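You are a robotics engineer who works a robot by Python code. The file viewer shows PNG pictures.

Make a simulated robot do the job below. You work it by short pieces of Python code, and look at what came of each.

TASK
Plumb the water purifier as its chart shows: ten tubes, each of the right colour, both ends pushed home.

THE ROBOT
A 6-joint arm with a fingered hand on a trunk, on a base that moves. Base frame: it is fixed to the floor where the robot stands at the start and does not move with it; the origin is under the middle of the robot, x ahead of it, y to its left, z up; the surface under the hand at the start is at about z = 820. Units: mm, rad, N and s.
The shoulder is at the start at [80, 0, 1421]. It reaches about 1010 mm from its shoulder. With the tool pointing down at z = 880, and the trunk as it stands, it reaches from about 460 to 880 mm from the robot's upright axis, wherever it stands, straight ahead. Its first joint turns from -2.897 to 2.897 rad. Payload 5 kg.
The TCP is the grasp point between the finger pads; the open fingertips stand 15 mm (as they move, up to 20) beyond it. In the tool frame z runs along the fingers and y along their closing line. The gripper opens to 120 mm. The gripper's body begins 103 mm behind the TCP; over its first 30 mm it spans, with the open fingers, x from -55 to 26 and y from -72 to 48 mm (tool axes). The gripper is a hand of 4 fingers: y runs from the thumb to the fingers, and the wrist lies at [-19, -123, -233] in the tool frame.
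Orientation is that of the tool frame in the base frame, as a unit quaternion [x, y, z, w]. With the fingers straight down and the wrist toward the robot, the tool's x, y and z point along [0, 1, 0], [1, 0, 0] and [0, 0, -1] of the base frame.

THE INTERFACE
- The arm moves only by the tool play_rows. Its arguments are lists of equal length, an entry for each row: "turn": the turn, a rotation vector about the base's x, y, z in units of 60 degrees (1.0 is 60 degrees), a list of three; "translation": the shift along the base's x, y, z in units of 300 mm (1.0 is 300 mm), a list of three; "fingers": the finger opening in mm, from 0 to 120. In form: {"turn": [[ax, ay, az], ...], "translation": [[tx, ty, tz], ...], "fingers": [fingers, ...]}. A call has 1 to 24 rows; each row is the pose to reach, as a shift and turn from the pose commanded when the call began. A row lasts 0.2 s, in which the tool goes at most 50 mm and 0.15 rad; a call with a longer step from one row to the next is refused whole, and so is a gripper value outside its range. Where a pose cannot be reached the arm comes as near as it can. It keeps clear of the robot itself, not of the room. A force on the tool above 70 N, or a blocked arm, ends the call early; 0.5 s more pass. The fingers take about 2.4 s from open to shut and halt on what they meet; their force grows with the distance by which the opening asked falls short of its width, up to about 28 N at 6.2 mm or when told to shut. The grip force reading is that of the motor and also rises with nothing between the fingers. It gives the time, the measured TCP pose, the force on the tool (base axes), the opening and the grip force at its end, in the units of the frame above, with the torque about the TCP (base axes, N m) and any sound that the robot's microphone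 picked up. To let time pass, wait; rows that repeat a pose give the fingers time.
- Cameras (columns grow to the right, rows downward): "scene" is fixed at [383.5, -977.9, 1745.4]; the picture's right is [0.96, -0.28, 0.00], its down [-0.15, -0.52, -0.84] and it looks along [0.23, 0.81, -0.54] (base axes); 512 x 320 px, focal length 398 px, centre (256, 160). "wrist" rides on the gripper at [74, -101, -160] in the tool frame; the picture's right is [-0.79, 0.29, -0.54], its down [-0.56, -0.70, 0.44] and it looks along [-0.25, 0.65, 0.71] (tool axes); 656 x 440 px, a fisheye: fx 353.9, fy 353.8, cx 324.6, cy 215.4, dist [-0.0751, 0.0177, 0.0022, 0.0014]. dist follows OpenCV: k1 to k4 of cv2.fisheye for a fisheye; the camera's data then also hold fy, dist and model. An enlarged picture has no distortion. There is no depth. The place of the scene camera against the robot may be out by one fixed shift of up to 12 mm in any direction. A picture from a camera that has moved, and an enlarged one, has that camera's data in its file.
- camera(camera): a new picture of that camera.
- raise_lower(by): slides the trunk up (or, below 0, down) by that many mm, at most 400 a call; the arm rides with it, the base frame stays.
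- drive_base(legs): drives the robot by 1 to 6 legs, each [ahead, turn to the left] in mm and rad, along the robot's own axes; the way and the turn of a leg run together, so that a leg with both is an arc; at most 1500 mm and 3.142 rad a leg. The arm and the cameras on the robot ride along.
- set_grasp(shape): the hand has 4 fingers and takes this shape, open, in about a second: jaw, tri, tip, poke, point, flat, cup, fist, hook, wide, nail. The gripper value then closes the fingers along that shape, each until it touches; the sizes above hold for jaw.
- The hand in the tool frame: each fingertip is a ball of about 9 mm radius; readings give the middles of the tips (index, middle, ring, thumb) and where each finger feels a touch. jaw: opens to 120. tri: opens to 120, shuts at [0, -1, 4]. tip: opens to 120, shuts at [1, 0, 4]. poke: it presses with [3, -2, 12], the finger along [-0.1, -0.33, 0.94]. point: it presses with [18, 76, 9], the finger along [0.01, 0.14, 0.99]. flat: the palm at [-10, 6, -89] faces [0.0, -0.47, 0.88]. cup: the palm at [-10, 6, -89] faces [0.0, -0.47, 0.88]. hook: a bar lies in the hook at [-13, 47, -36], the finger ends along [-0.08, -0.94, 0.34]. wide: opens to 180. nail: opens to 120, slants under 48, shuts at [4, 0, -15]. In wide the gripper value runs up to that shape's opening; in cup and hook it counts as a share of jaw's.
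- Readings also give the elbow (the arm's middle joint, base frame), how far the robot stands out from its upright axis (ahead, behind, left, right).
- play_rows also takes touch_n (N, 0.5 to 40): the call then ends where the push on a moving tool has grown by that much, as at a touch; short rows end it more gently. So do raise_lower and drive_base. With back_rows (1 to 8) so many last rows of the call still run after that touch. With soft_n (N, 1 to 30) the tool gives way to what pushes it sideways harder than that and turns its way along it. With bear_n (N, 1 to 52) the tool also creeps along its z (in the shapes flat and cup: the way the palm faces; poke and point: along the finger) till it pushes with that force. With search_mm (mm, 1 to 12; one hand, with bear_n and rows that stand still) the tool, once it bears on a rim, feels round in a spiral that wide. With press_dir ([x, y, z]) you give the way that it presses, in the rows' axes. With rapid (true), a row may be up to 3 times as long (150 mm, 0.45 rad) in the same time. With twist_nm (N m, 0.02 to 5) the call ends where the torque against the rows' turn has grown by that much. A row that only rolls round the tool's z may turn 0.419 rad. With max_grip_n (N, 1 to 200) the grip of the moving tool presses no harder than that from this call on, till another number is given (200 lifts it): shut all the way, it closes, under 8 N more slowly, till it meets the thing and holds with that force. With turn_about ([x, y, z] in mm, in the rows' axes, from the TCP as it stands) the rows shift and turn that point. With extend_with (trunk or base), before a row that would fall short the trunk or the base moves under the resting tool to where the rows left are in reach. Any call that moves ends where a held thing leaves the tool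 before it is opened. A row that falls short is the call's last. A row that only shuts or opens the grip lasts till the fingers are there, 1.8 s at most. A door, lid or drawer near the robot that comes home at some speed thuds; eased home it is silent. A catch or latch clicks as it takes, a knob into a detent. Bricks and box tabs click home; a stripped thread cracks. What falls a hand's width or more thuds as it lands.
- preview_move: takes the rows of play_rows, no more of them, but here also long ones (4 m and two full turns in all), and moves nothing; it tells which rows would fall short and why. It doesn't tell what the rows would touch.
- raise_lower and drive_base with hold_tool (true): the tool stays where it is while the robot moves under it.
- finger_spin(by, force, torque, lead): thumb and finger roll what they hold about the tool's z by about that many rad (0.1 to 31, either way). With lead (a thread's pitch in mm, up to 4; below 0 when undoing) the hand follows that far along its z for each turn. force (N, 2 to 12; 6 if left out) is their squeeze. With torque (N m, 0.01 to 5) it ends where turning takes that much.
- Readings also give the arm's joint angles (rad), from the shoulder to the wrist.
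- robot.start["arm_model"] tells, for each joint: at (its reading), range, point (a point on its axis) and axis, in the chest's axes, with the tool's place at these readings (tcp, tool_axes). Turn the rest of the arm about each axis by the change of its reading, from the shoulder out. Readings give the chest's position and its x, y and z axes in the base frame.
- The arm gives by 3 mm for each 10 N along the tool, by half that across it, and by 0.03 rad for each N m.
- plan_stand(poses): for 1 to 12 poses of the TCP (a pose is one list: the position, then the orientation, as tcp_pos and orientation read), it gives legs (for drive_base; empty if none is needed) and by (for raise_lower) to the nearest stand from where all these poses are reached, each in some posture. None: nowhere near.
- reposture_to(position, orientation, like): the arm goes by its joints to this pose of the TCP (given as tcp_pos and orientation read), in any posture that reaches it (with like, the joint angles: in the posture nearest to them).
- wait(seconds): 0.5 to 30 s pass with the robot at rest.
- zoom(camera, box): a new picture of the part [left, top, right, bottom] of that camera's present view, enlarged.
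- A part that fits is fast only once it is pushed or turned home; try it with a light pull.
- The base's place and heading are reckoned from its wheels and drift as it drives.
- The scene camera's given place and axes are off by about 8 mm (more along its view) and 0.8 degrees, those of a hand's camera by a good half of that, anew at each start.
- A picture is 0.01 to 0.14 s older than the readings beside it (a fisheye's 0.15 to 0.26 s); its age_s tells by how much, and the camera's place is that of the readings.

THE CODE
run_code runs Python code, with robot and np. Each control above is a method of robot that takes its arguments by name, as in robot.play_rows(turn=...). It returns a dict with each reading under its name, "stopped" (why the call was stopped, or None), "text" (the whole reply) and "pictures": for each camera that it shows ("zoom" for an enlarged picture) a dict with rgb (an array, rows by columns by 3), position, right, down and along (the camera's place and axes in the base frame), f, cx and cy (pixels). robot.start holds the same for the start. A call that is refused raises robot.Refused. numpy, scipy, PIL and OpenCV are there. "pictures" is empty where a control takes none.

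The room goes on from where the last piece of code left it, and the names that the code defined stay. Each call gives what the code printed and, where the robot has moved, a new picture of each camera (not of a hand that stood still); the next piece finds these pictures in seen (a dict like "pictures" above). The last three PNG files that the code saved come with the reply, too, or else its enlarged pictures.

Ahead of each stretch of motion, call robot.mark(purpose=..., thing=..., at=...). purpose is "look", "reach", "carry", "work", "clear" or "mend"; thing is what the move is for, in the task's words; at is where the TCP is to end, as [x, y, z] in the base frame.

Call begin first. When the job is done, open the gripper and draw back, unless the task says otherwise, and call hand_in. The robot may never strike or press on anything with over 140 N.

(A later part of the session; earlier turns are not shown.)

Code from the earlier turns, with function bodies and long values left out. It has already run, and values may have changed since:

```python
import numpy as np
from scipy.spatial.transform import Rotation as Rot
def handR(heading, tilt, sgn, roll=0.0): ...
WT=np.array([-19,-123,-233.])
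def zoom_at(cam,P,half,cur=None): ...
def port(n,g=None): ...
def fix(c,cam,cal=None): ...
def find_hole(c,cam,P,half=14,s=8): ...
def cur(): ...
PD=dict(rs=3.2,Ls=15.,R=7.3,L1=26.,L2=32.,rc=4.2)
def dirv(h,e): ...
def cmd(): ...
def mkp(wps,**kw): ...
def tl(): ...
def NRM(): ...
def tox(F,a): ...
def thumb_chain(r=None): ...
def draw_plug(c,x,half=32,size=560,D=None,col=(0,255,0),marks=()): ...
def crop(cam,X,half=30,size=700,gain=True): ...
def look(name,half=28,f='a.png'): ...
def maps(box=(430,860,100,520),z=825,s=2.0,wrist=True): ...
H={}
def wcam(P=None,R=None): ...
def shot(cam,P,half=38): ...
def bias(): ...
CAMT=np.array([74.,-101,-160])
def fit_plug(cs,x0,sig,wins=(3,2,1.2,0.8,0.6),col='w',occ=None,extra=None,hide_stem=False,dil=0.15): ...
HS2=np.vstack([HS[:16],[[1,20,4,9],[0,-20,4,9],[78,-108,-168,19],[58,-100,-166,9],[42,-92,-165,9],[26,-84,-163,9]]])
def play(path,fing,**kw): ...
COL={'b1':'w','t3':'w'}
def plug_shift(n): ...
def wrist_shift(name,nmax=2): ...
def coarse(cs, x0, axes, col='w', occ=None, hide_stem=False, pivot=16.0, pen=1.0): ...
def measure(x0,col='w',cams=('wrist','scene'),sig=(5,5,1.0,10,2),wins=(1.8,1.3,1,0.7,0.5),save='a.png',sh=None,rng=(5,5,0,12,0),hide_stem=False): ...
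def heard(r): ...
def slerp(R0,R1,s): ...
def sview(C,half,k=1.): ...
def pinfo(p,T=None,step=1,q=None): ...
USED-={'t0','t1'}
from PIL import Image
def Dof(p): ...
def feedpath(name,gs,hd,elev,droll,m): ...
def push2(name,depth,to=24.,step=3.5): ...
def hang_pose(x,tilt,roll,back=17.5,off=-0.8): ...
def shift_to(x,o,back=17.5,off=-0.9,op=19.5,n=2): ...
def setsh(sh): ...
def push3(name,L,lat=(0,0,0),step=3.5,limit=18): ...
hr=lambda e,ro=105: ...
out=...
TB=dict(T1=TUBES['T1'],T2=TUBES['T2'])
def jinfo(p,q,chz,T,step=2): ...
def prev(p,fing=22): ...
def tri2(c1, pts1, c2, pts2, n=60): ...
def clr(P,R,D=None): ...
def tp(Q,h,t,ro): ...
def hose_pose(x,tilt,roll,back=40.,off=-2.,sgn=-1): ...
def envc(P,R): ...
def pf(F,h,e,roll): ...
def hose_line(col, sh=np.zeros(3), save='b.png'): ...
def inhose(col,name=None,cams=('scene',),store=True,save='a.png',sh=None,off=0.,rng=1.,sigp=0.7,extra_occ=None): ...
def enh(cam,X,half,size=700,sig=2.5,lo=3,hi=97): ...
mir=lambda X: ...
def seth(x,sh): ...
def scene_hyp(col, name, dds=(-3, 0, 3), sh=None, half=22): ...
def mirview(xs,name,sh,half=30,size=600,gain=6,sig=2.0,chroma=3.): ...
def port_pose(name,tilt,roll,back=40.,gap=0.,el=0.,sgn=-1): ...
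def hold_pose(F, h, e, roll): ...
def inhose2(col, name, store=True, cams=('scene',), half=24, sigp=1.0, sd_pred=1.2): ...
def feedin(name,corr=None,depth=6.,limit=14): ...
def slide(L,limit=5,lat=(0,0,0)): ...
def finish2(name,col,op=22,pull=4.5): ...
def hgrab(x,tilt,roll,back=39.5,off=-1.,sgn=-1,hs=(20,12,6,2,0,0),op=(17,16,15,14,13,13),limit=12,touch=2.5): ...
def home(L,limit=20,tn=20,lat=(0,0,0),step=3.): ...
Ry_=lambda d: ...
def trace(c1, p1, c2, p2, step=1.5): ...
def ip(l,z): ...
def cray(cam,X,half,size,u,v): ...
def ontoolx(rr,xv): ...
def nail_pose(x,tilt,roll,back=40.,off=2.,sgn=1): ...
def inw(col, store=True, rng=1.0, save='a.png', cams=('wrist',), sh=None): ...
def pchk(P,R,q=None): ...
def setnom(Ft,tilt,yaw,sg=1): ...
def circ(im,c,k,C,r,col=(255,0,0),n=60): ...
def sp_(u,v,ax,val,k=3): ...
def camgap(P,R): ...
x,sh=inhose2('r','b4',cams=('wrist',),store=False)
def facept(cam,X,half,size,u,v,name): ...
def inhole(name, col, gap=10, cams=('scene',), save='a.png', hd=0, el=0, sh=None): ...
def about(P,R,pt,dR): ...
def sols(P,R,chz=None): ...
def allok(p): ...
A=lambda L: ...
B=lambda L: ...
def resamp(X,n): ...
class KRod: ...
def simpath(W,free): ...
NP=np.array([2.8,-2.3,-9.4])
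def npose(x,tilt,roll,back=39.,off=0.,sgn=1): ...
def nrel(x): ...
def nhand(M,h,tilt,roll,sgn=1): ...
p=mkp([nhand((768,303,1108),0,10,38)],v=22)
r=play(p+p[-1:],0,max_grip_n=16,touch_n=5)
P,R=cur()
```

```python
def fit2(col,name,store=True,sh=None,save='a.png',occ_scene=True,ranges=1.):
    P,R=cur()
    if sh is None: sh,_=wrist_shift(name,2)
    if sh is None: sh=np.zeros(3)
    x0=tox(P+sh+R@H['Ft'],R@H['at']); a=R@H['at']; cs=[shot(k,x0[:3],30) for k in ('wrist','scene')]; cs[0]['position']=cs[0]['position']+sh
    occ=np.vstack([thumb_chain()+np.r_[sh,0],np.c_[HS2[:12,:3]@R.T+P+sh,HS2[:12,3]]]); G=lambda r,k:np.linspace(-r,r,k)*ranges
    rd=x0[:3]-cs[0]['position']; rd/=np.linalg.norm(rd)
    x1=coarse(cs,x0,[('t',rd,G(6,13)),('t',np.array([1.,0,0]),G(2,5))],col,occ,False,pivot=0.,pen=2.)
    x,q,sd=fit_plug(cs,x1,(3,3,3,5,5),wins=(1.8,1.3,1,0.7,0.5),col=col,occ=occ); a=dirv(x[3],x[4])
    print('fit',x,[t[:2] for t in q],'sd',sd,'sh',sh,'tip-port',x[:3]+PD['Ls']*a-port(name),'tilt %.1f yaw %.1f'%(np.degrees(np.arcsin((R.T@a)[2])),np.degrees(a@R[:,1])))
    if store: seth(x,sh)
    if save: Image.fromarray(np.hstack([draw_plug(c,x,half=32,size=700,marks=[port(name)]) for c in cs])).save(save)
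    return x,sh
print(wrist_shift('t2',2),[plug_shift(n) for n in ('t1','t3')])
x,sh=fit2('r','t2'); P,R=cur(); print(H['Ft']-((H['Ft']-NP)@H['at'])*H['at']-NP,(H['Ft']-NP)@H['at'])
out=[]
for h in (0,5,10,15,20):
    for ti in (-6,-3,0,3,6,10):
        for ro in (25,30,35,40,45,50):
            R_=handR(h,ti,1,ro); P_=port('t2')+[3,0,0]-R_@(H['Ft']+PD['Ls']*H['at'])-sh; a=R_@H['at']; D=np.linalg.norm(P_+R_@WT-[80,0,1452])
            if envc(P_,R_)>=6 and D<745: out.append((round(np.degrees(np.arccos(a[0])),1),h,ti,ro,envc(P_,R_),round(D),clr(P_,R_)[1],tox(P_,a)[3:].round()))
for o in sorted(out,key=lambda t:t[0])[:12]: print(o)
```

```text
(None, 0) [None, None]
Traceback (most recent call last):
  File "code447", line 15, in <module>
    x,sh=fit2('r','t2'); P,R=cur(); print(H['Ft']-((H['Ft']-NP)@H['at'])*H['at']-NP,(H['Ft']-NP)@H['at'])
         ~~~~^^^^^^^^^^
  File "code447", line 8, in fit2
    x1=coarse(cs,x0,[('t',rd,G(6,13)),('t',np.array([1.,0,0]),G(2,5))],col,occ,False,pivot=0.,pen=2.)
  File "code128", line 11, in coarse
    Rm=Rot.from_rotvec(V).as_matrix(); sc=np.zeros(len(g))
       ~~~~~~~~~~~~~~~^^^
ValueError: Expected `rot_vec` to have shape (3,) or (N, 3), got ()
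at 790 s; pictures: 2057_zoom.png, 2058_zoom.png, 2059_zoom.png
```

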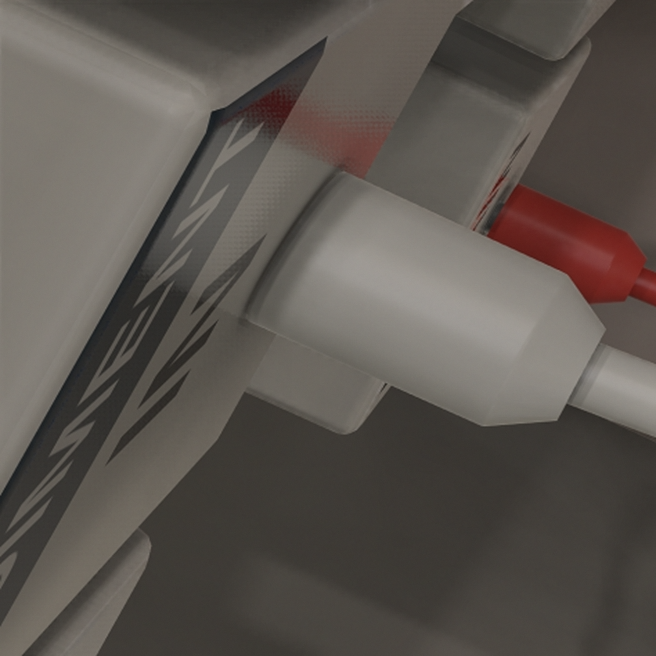

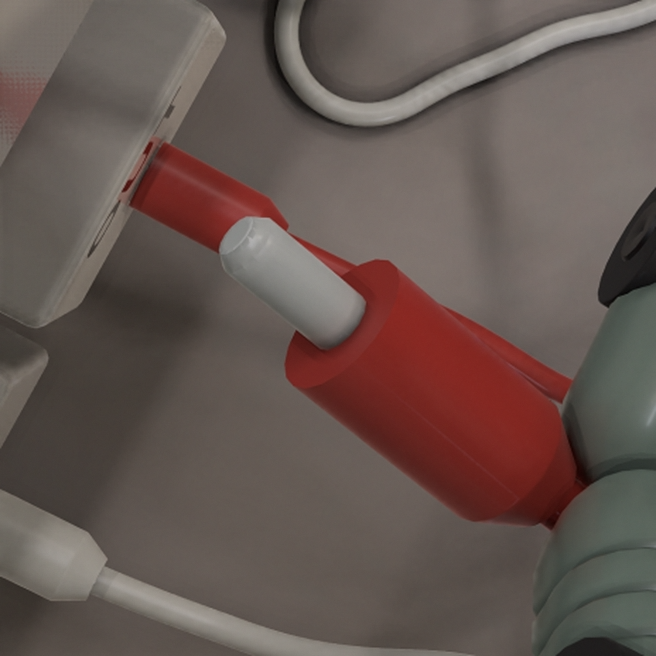

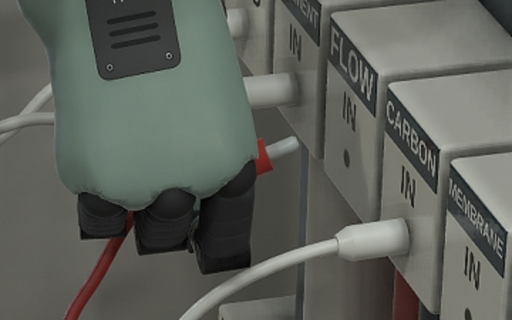

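```python
def regwrist(names,hole=None,save=None):
    # shift of the hand camera's given place, from plugged neighbours (across the line of sight)
    A=np.eye(3)*0.12; b=np.zeros(3); A_=[A]; B_=[b]; ims=[]
    for n in names:
        x0=np.r_[port(n)-[0.3,0,0],0.25,0]; c=shot('wrist',x0[:3]-[14,0,0],26); rd=x0[:3]-[14,0,0]-c['position']; rd/=np.linalg.norm(rd); v=np.cross(rd,[1,0,0]); v/=np.linalg.norm(v); w=np.cross(v,rd); col=COL.get(n,'w')
        x1=coarse([c],x0,[('t',v,np.arange(-5,5.1,0.7)),('t',w,np.arange(-5,5.1,1)),('r',rd,[-1.5,0,1.5])],col,None,True,pivot=14.,pen=2.)
        x,q,sd=fit_plug([c],x1,(3,3,3,1.5,1.5),wins=(1.5,1,0.7,0.5),col=col,hide_stem=True,extra=lambda F,a_:[(F-x0[:3])@rd/1.])
        d=(x0[:3]-14*dirv(x0[3],x0[4]))-(x[:3]-14*dirv(x[3],x[4])); print('  ',n,q[0][:2],d.round(2),x[3:]); ims.append(draw_plug(c,x,half=26,size=400))
        if q[0][0]>0.5: A_+= [v[None],w[None]]; B_+=[[v@d],[w@d]]
    if hole:
        X=port(hole); c0=fix(wcam(),'wrist'); c=zoom_at('wrist',X,max(20,c0['f']*13/np.linalg.norm(X-c0['position'])),c0); o,_=find_hole(c,'wrist',X,9)
        if o is not None:
            rd=X-c0['position']; rd/=np.linalg.norm(rd); v=np.cross(rd,[1,0,0]); v/=np.linalg.norm(v); w=np.cross(v,rd); d=X-o[1]; print('   hole',d,v@d,w@d); A_+=[v[None],w[None]]; B_+=[[v@d],[w@d]]
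    if save and ims: Image.fromarray(np.hstack(ims)).save(save)
    return np.linalg.lstsq(np.vstack(A_),np.concatenate(B_),rcond=None)[0]
def fit2(col,name,sh,store=True,save='a.png',ranges=1.):
    P,R=cur(); x0=tox(P+sh+R@H['Ft'],R@H['at']); a=R@H['at']; cs=[shot(k,x0[:3],30) for k in ('wrist','scene')]; cs[0]['position']=cs[0]['position']+sh
    occ=np.vstack([thumb_chain()+np.r_[sh,0],np.c_[HS2[[0,1,2,6,10,11,16,17],:3]@R.T+P+sh,HS2[[0,1,2,6,10,11,16,17],3]]]); G=lambda r,k:np.linspace(-r,r,k)*ranges
    rd=x0[:3]-cs[0]['position']; rd/=np.linalg.norm(rd)
    x1=coarse(cs,x0,[('t',rd,G(6,13)),('t',np.array([1.,0,0]),G(2,5)),('r',np.cross(rd,a)/np.linalg.norm(np.cross(rd,a)),G(4,3))],col,occ,False,pivot=0.,pen=2.)
    x,q,sd=fit_plug(cs,x1,(3,3,3,5,5),wins=(1.8,1.3,1,0.7,0.5),col=col,occ=occ); a=dirv(x[3],x[4])
    print('fit',x,[t[:2] for t in q],'sd',sd,'sh',sh,'tip-port',x[:3]+PD['Ls']*a-port(name),'tilt %.1f yaw %.1f'%(np.degrees(np.arcsin((R.T@a)[2])),np.degrees(a@R[:,1])))
    if store: seth(x,sh)
    if save: Image.fromarray(np.hstack([draw_plug(c,x,half=32,size=700,marks=[port(name)]) for c in cs])).save(save)
    return x
sh=regwrist(['t1','t3'],'t2','b.png'); print(sh)
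x=fit2('r','t2',sh); print(H['Ft']-((H['Ft']-NP)@H['at'])*H['at']-NP,(H['Ft']-NP)@H['at'])
out=[]
for h in (0,5,10,15,20):
    for ti in (-6,-3,0,3,6,10):
        for ro in (25,30,35,40,45,50):
            R_=handR(h,ti,1,ro); P_=port('t2')+[3,0,0]-R_@(H['Ft']+PD['Ls']*H['at']); a=R_@H['at']; D=np.linalg.norm(P_-sh+R_@WT-[80,0,1452])
            if envc(P_,R_)>=6 and D<745: out.append((round(np.degrees(np.arccos(a[0])),1),h,ti,ro,envc(P_,R_),round(D),clr(P_,R_)[1],tox(P_,a)[3:].round()))
for o in sorted(out,key=lambda t:t[0])[:12]: print(o)
```

```text
t1 (0.89, 81) [3.5  0.73 0.68] [0.17 0.88]
   t3 (0.95, 78) [ 3.85 -0.22  0.65] [-0.92  0.62]
[3.54 0.16 1.77]
fit [ 808.03  296.7  1120.    -12.55   23.12] [(0.87, 90), (0.98, 49)] sd [0.06 0.04 0.08 0.18 0.39] sh [3.54 0.16 1.77] tip-port [-26.03  -8.28  15.31] tilt -15.7 yaw -4.6
[ 1.56 -0.23  5.61] 37.50492247912445
(np.float64(13.5), 0, -3, 50, 11, 744, 5, array([-7., 12.]))
(np.float64(14.2), 5, 0, 50, 15, 740, 4, array([-4., 14.]))
(np.float64(14.7), 5, 0, 45, 16, 743, 4, array([-3., 14.]))
(np.float64(15.6), 10, 3, 50, 15, 737, 4, array([-2., 16.]))
(np.float64(15.9), 15, 3, 50, 7, 744, -3, array([ 3., 16.]))
(np.float64(16.4), 0, 0, 45, 19, 739, 6, array([-8., 14.]))
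(np.float64(16.4), 0, 0, 50, 19, 734, 5, array([-9., 14.]))
(np.float64(16.5), 10, 3, 45, 15, 738, 3, array([-0., 16.]))
(np.float64(16.8), 5, 3, 50, 23, 730, 3, array([-7., 16.]))
(np.float64(17.2), 5, 3, 45, 23, 734, 6, array([-5., 16.]))
(np.float64(17.2), 15, 3, 45, 7, 743, -3, array([ 5., 16.]))
(np.float64(17.3), 10, 3, 40, 16, 740, 1, array([ 1., 17.]))
at 790 s; pictures: b.png, a.png
```

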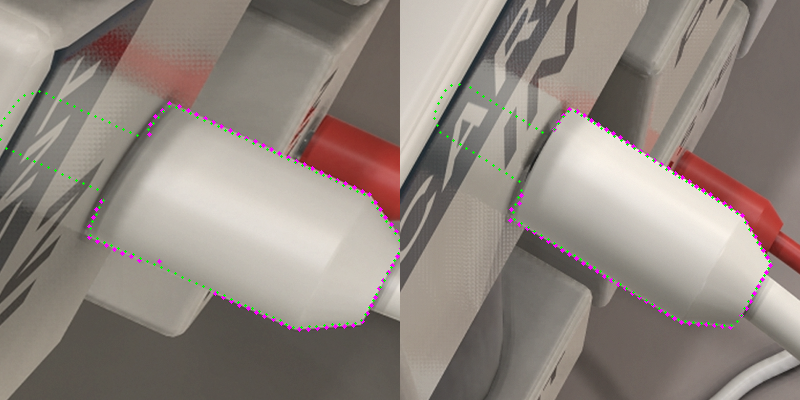

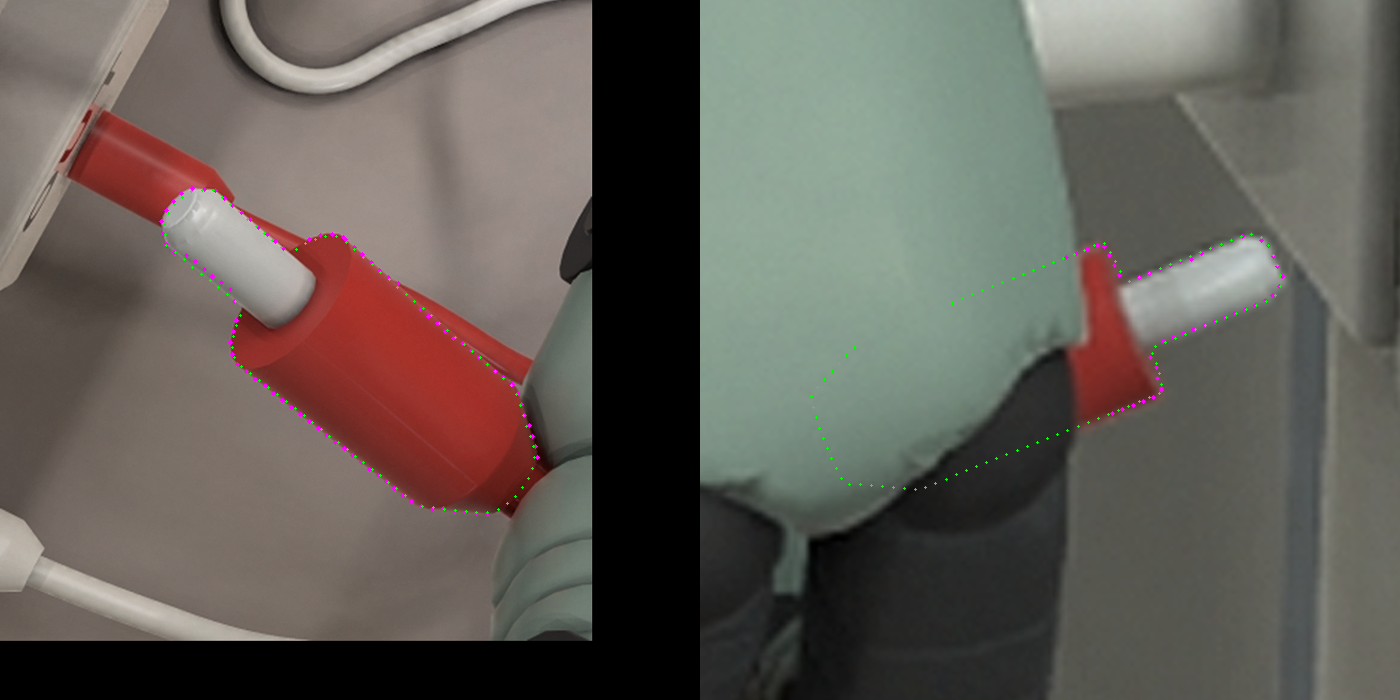

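```python
P0,R0=cmd(); a=dirv(x[3],x[4]); e=x[:3]+PD['Ls']*a-port('t2'); lat=a/a[0]*[0,1,1]; tgt=np.array([-4.5,0,0])-lat*(4.5+1); d=tgt-e; print(d)
p=[(P0+d*[s1,s2,s2],R0) for s1,s2 in ((0.15,0.25),(0.4,0.65),(0.7,0.95),(0.93,1),(1,1),(1,1))]; print(allok(p),clr(*p[-1]))
r=play(p,0,max_grip_n=16); tl(); print(r['stopped'],r['wrist_force'],heard(r))
sh=regwrist(['t1','t3']); x=fit2('r','t2',sh,ranges=0.6)
```

```text
[ 21.53   9.5  -17.72]
True [35, 8, 159, 134]
   idx [6.7, 5.7, -12.5] thb [3.1, -10.1, -15.9] touch None None gap 0.0 grip 7.1
None [-0.7, 0.0, -0.2] []
   t1 (0.9, 80) [ 2.69 -0.71  0.14] [0.37 1.02]
   t3 (0.87, 78) [ 2.74 -1.68  0.18] [-1.14  0.22]
fit [ 829.71  307.04 1101.13  -11.29   21.7 ] [(0.95, 91), (0.92, 50)] sd [0.07 0.04 0.09 0.16 0.44] sh [ 2.71 -1.23  1.19] tip-port [-4.17  2.31 -3.87] tilt -13.8 yaw -4.5
at 791 s; pictures: scene, wrist, a.png
```

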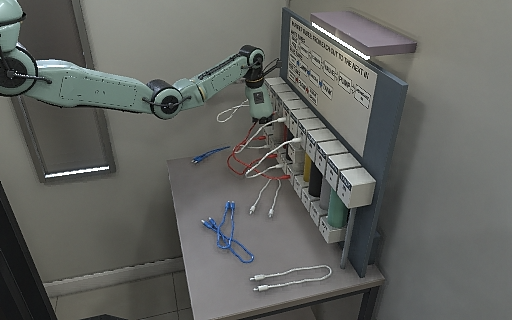

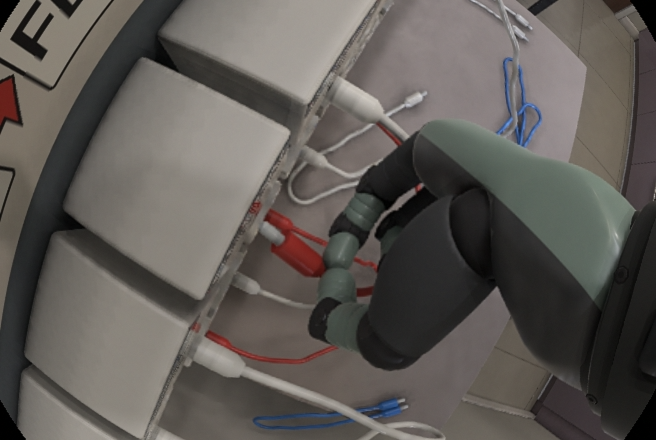

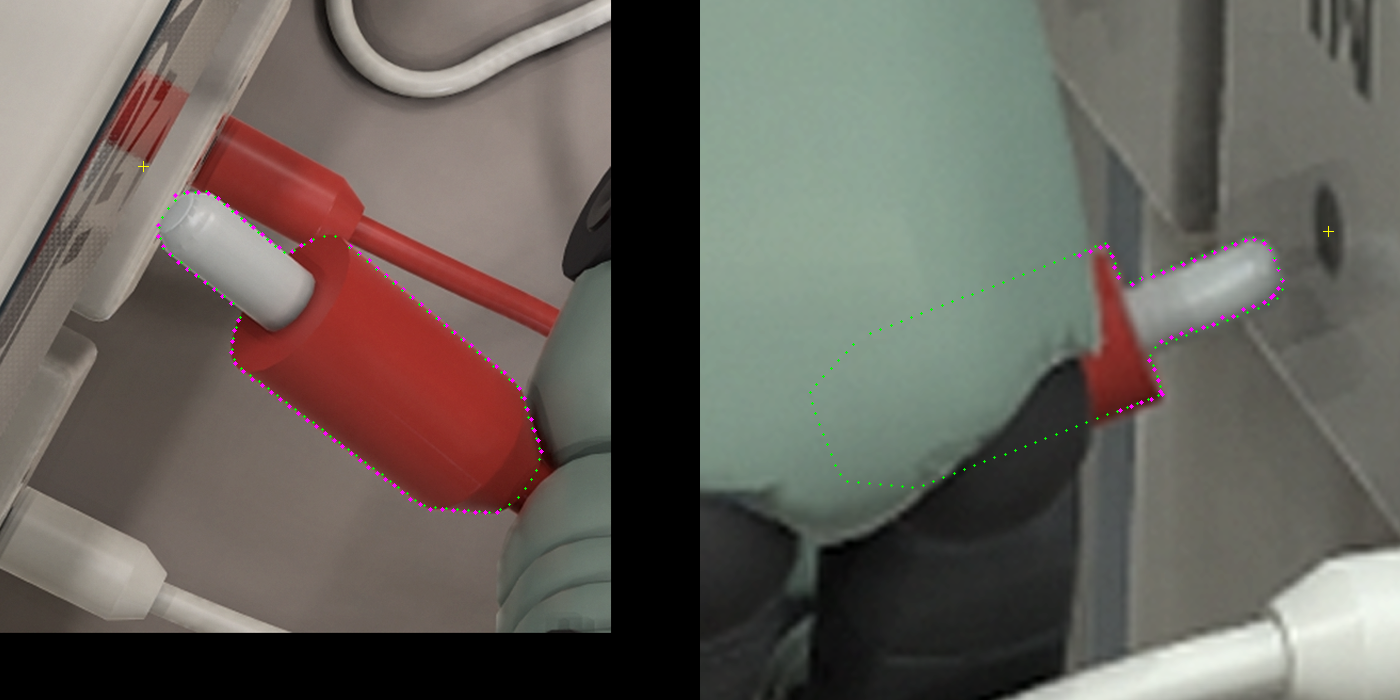

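```python
P0,R0=cmd(); a=dirv(x[3],x[4]); e=x[:3]+PD['Ls']*a-port('t2'); lat=a/a[0]*[0,1,1]
robot.mark(purpose='work',thing='red tube end into FLOW IN',at=(P0+[22,-8,18]).round().tolist())
p=[(P0+np.array([s,0,0])+lat*(s-0.8)*(1 if s<1 else 0.7)-e,R0) for s in (-3,-1.2,0.5,2,3.2,3.2)]
r=play(p,0,max_grip_n=16); tl(); print(r['stopped'],r['wrist_force'],heard(r))
x=fit2('r','t2',sh,ranges=0.4,store=False,save='b.png'); look('t2',20)
```

```text
idx [5.8, 6.1, -14.3] thb [1.5, -10.6, -16.5] touch None None gap 0.0 grip 7.4
None [-1.6, -0.2, -1.2] []
fit [ 834.01  303.38 1106.19  -11.75   23.52] [(0.82, 92), (0.73, 45)] sd [0.1  0.04 0.1  0.17 0.49] sh [ 2.71 -1.23  1.19] tip-port [-0.05 -1.41  1.6 ] tilt -15.4 yaw -5.4
at 793 s; pictures: scene, wrist, b.png, a.png
```

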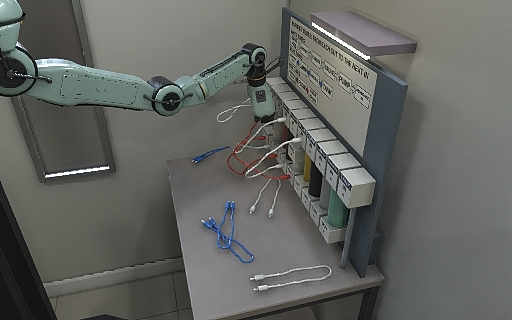

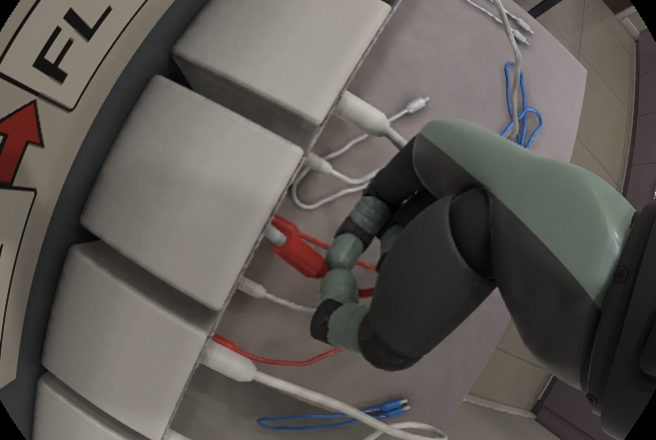

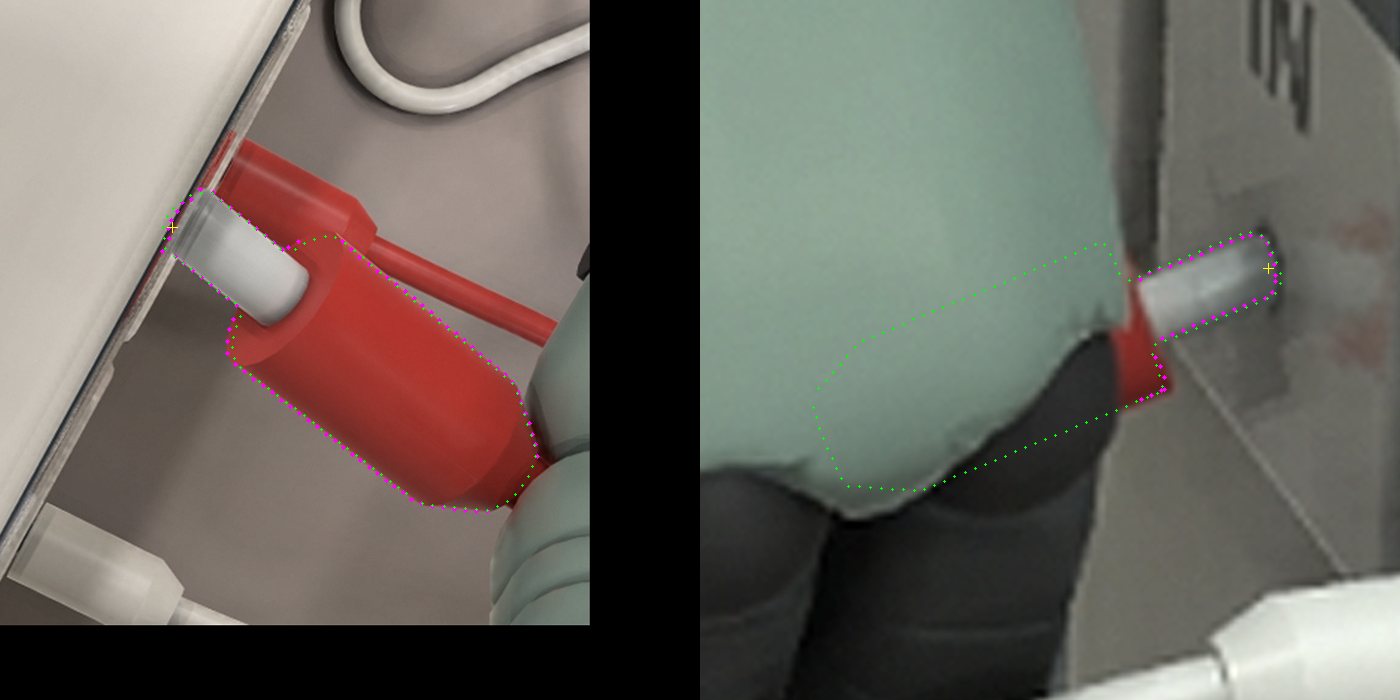

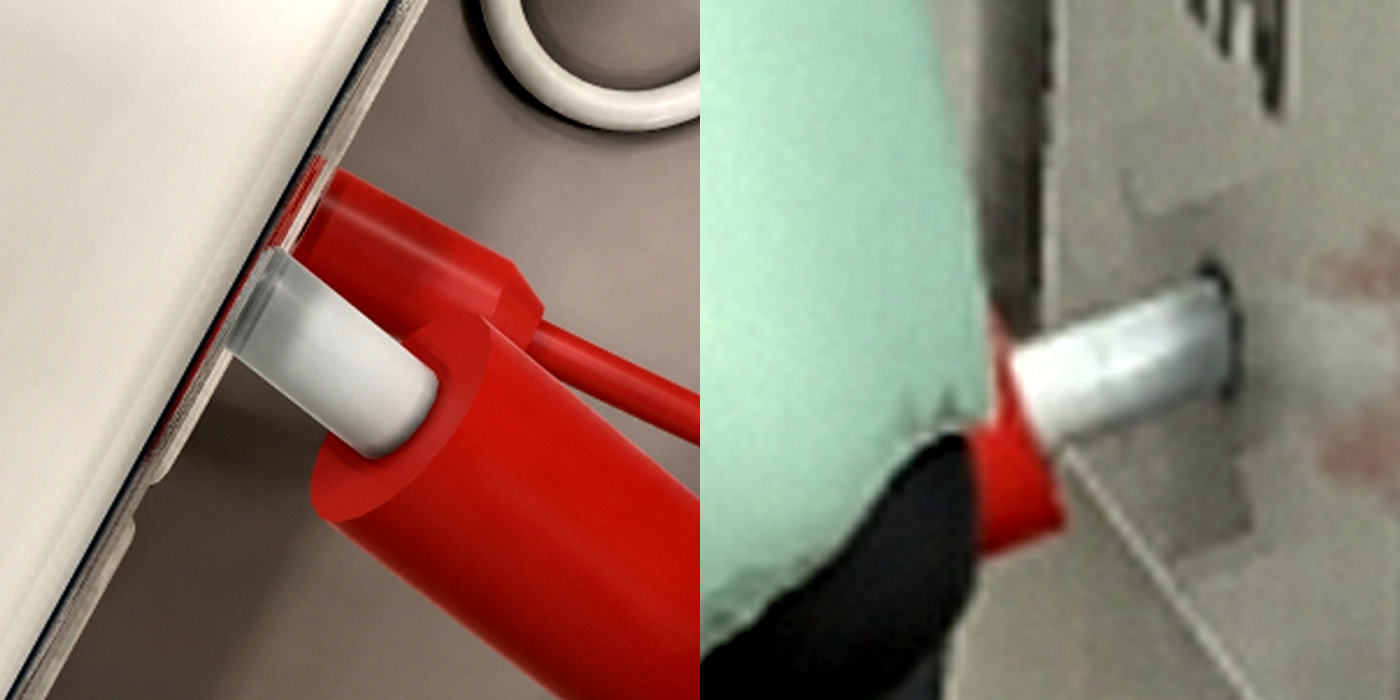

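```python
P0,R0=cmd(); St=H['Ft']-33*H['at']; a0=(H['dR']@R0)@H['at']; R1=handR(3,3,1,42); n=NRM(); vv=np.cross(a0,n); vv*=np.arccos(a0@n)/np.linalg.norm(vv)
S0=P0+H['b']+H['dR']@R0@St; print(S0+46.8*a0-port('t2'),np.degrees(np.linalg.norm(vv))); p=[]
for s,sr,d in ((0.12,0.4,3.6),(0.27,0.9,4.2),(0.42,1,4.8),(0.57,1,5.4),(0.72,1,6.),(0.86,1,6.6),(0.96,1,7.),(0.96,1,7.)):
    a_=Rot.from_rotvec(vv*s).apply(a0); R_=slerp(R0,R1,sr); S=port('t2')+(d-46.8)*a_; p.append((S-H['dR']@R_@St-H['b'],R_))
print(allok(p),Dof(p),[envc(P_+H['b'],R_) for P_,R_ in p],clr(*p[-1]),p[-1][0]-P0)
if allok(p) and Dof(p)<744:
    r=play(p,0,max_grip_n=16); tl(); print(r['stopped'],r['wrist_force'],heard(r)); look('t2',36); x=inw('r',store=False,save='b.png',rng=1.3)
```

```text
[ 3.2  -0.34  0.68] 24.439591604397904
True 735.6943298072337 [34, 27, 25, 25, 25, 25, 24, 24] [57, 1, 178, 123] [-1.18 -8.66 16.88]
   idx [4.6, 6.0, -13.1] thb [1.5, -10.6, -16.5] touch None None gap 0.0 grip 12.9
None [-2.9, 0.5, -0.9] []
held [ 834.35  302.96 1112.01   -1.24    6.15] [(0.72, 104)] sd [0.34 0.28 2.06 0.44 2.72] Ft [40.17 -4.12 -7.17] tilt -4.4 yaw -1.1 back 36.5 off [ 0.8 -1.1 10.4]
at 795 s; pictures: scene, wrist, a.png, b.png
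```

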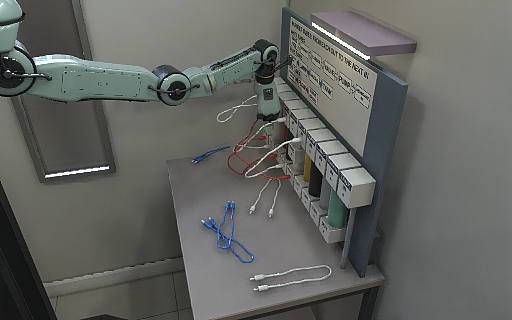

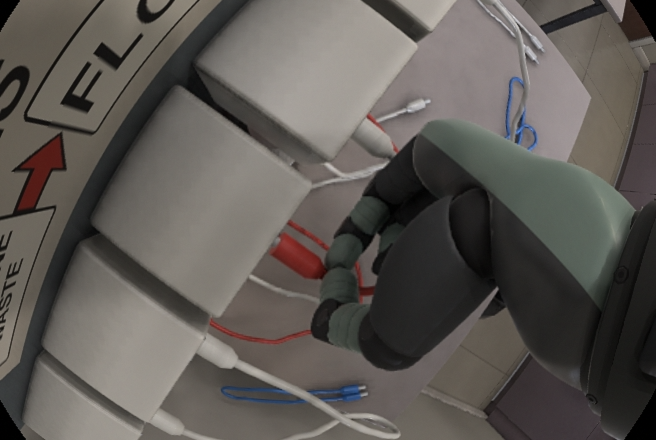

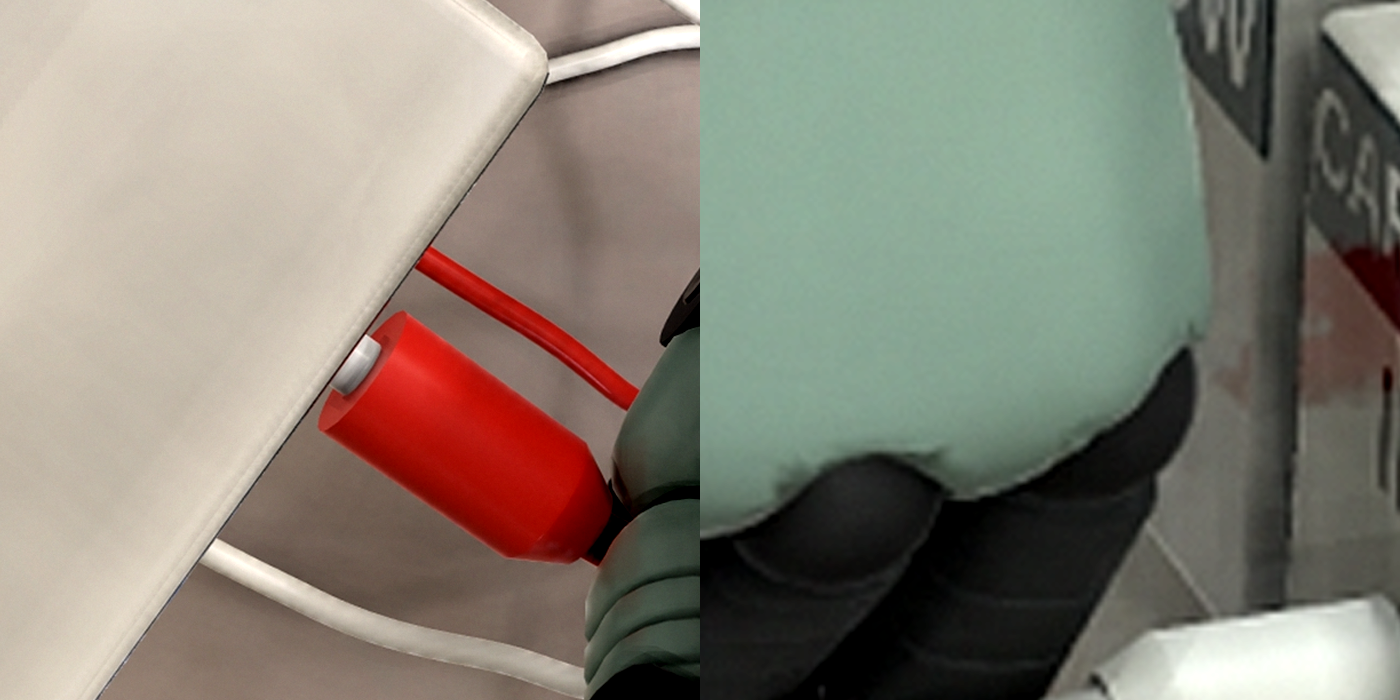

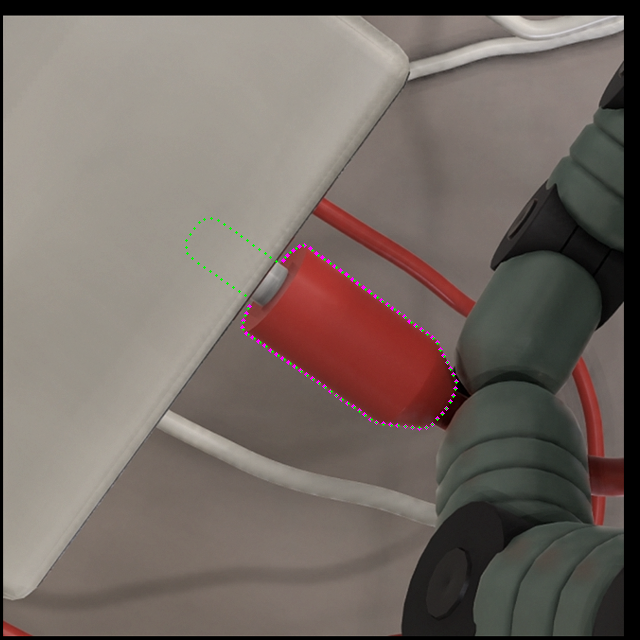

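```python
P0,R0=cmd(); R1=handR(1,9,1,42); m=np.array([8,-3,-5.]); S0=P0+R0@m; p=[]
for s,l,sr in ((1,0.6,0.15),(3,1,0.35),(6,1,0.6),(9,1,0.8),(12,1,1),(15,1,1),(18,1,1),(20.5,1,1),(20.5,1,1),(20.5,1,1)):
    R_=slerp(R0,R1,sr); p.append((S0+[s,0,0]+l*np.array([0,-0.5,1.8])-R_@m,R_))
print(allok(p),Dof(p),[envc(P_+H['b'],R_) for P_,R_ in p])
if allok(p) and Dof(p)<745:
    Pa=cur()[0]; r=play(p,0,max_grip_n=20,touch_n=21); tl(); print(cur()[0]-Pa,r['wrist_force'],r['ft_torque'],r['stopped'],heard(r)); look('t2',36)
```

```text
True 731.0361730030921 [25, 26, 26, 25, 23, 20, 17, 15, 15, 15]
   idx [5.8, 2.8, -13.9] thb [3.5, -6.6, -17.8] touch None None gap 0.0 grip 20.1
[10.3 -1.2 -2. ] [-7.5, -1.8, 0.3] [-0.02, 0.02, -0.03] stopped in row 9: the force on the tool changed by as much as was asked; the commanded pose now lies on the row's line, as far along as the tool got ['heard: snap']
at 797 s; pictures: scene, wrist, a.png
```

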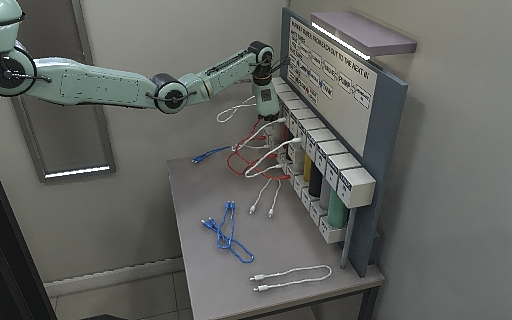

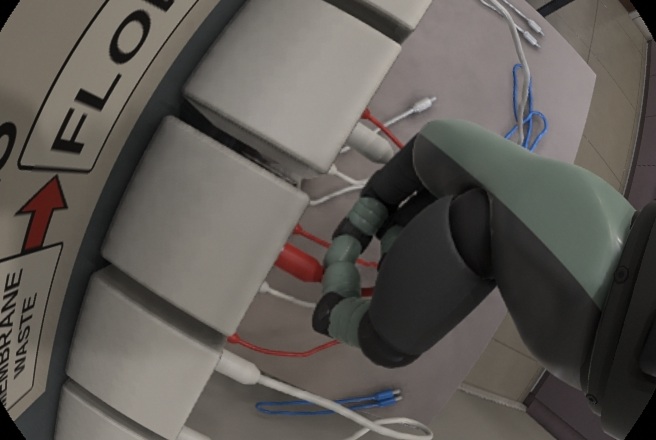

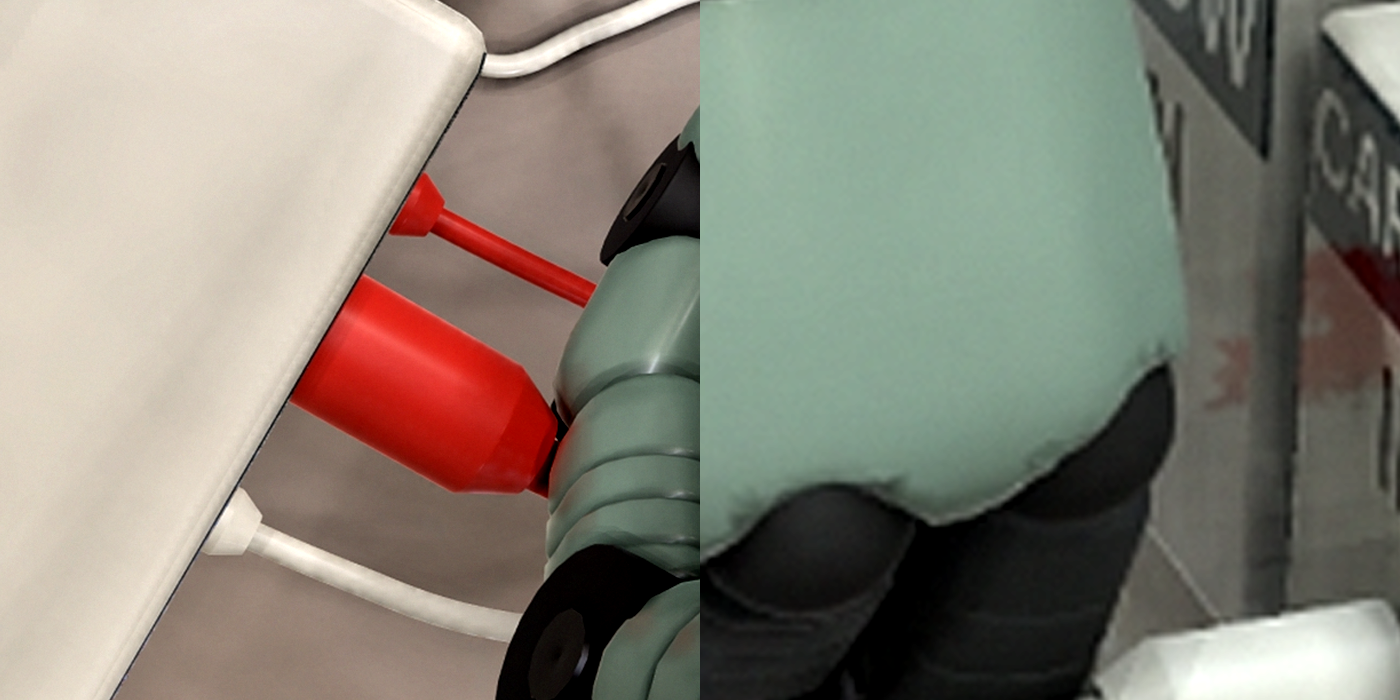

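```python
USED.add('t2'); COL['t2']='r'; P0,R0=cmd()
W=[(P0+[-14,0,14],R0),(P0+[-60,-5,50],handR(5,20,1,36)),(np.array([620,230,1160.]),handR(25,40,1,20))]
p=mkp(W,v=40); print(allok(p)); pinfo(p,TB,2)
robot.mark(purpose='clear',thing='red tube end at FLOW IN',at=p[-1][0].round().tolist())
if allok(p): r=play(p,22); print(r['stopped'],r['wrist_force'])
Image.fromarray(sview((750,230,1010),190,0.9)).save('a.png'); look('t2',30,'b.png')
maps(box=(430,860,-310,680),z=825,s=1.4,wrist=False)
```

```text
False
0  [ 797.  304. 1110.] [-0.35  1.07  0.82  0.04 -1.76  1.99] arm 111 env 36 T2 6
2  [ 749.  297. 1146.] [-0.42  0.88  1.32 -0.12 -1.96  2.03] arm 198 env 87 
4 NO [ 686.  266. 1156.] [-0.48  0.66  1.76 -0.3  -2.01  1.88] arm 291 env 149 
6  [ 629.  235. 1160.] [-0.52  0.46  2.07 -0.43 -1.98  1.73] arm 269 env 203 
7  [ 620.  230. 1160.] [-0.53  0.43  2.12 -0.45 -1.96  1.71] arm 268 env 212
at 797 s; pictures: a.png, b.png, map.png
```

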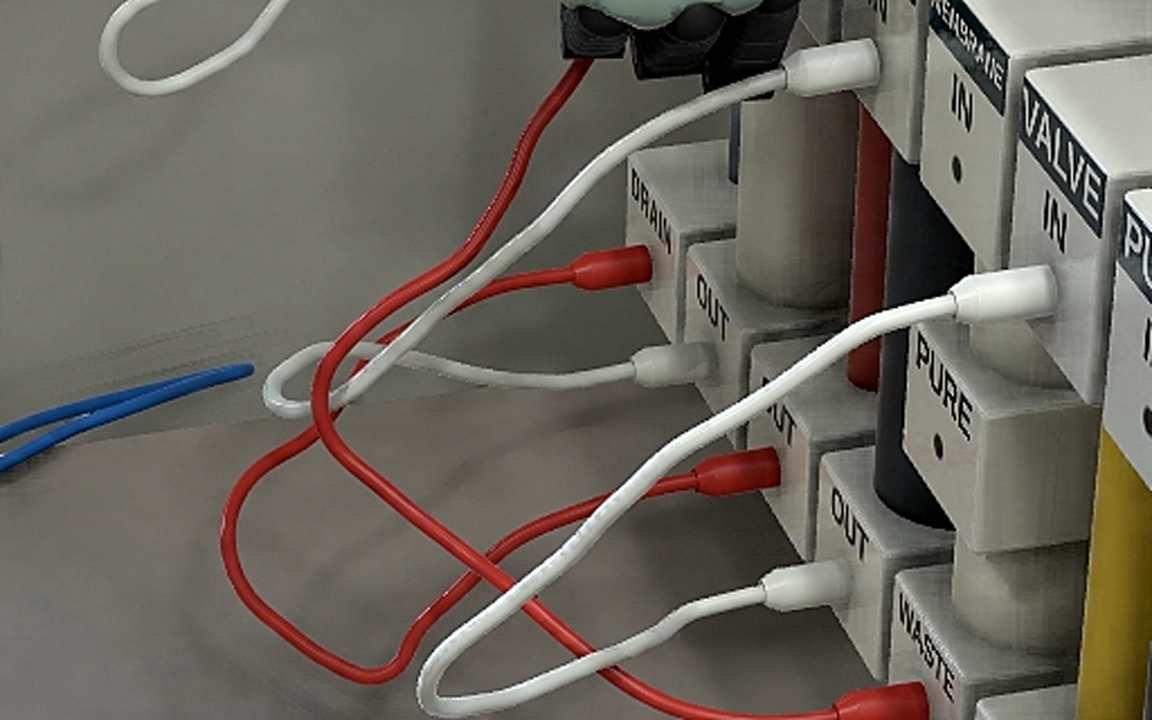

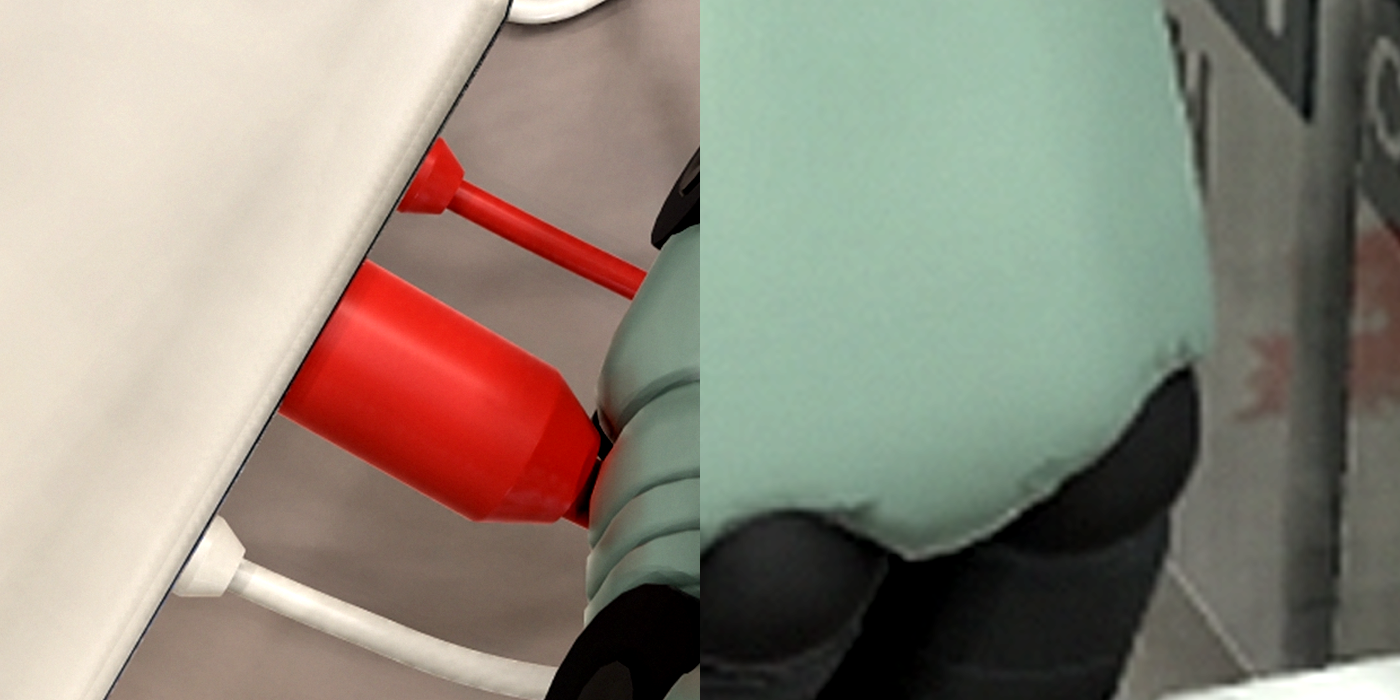

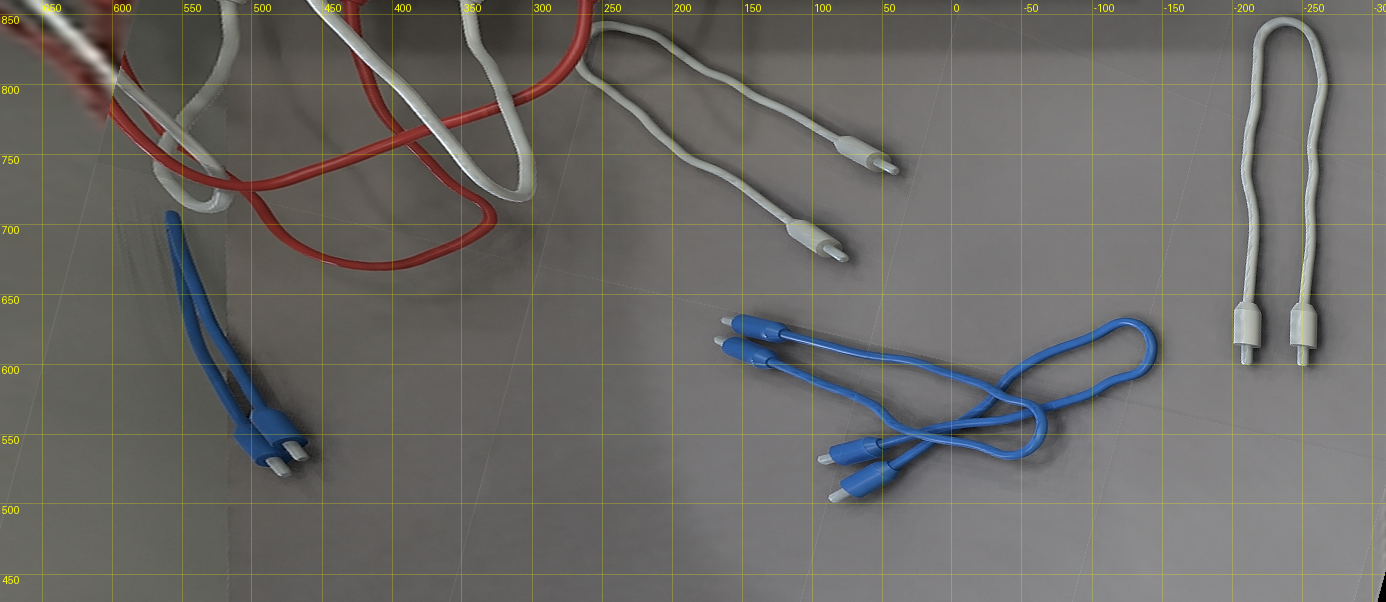

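```python
Image.fromarray(sview((590,520,820),120,1.0)).save('b.png')
xa=measure(np.r_[541,466,827.4,-132,0],'b',cams=('scene',),sig=(5,5,0.3,10,3),rng=(8,8,0,12,0),save='a.png')
xb=measure(np.r_[529,480,827.4,-132,0],'b',cams=('scene',),sig=(5,5,0.3,10,3),rng=(8,8,0,12,0),save='c.png')
```

```text
plug [ 543.35  469.58  827.4  -142.82   -1.64] [(0.88, 95)] sd [0.1  0.47 0.3  0.4  0.36]
plug [ 531.51  481.28  827.41 -139.14    0.06] [(0.83, 92)] sd [0.09 0.48 0.3  0.39 0.34]
at 797 s; pictures: b.png, a.png, c.png
```

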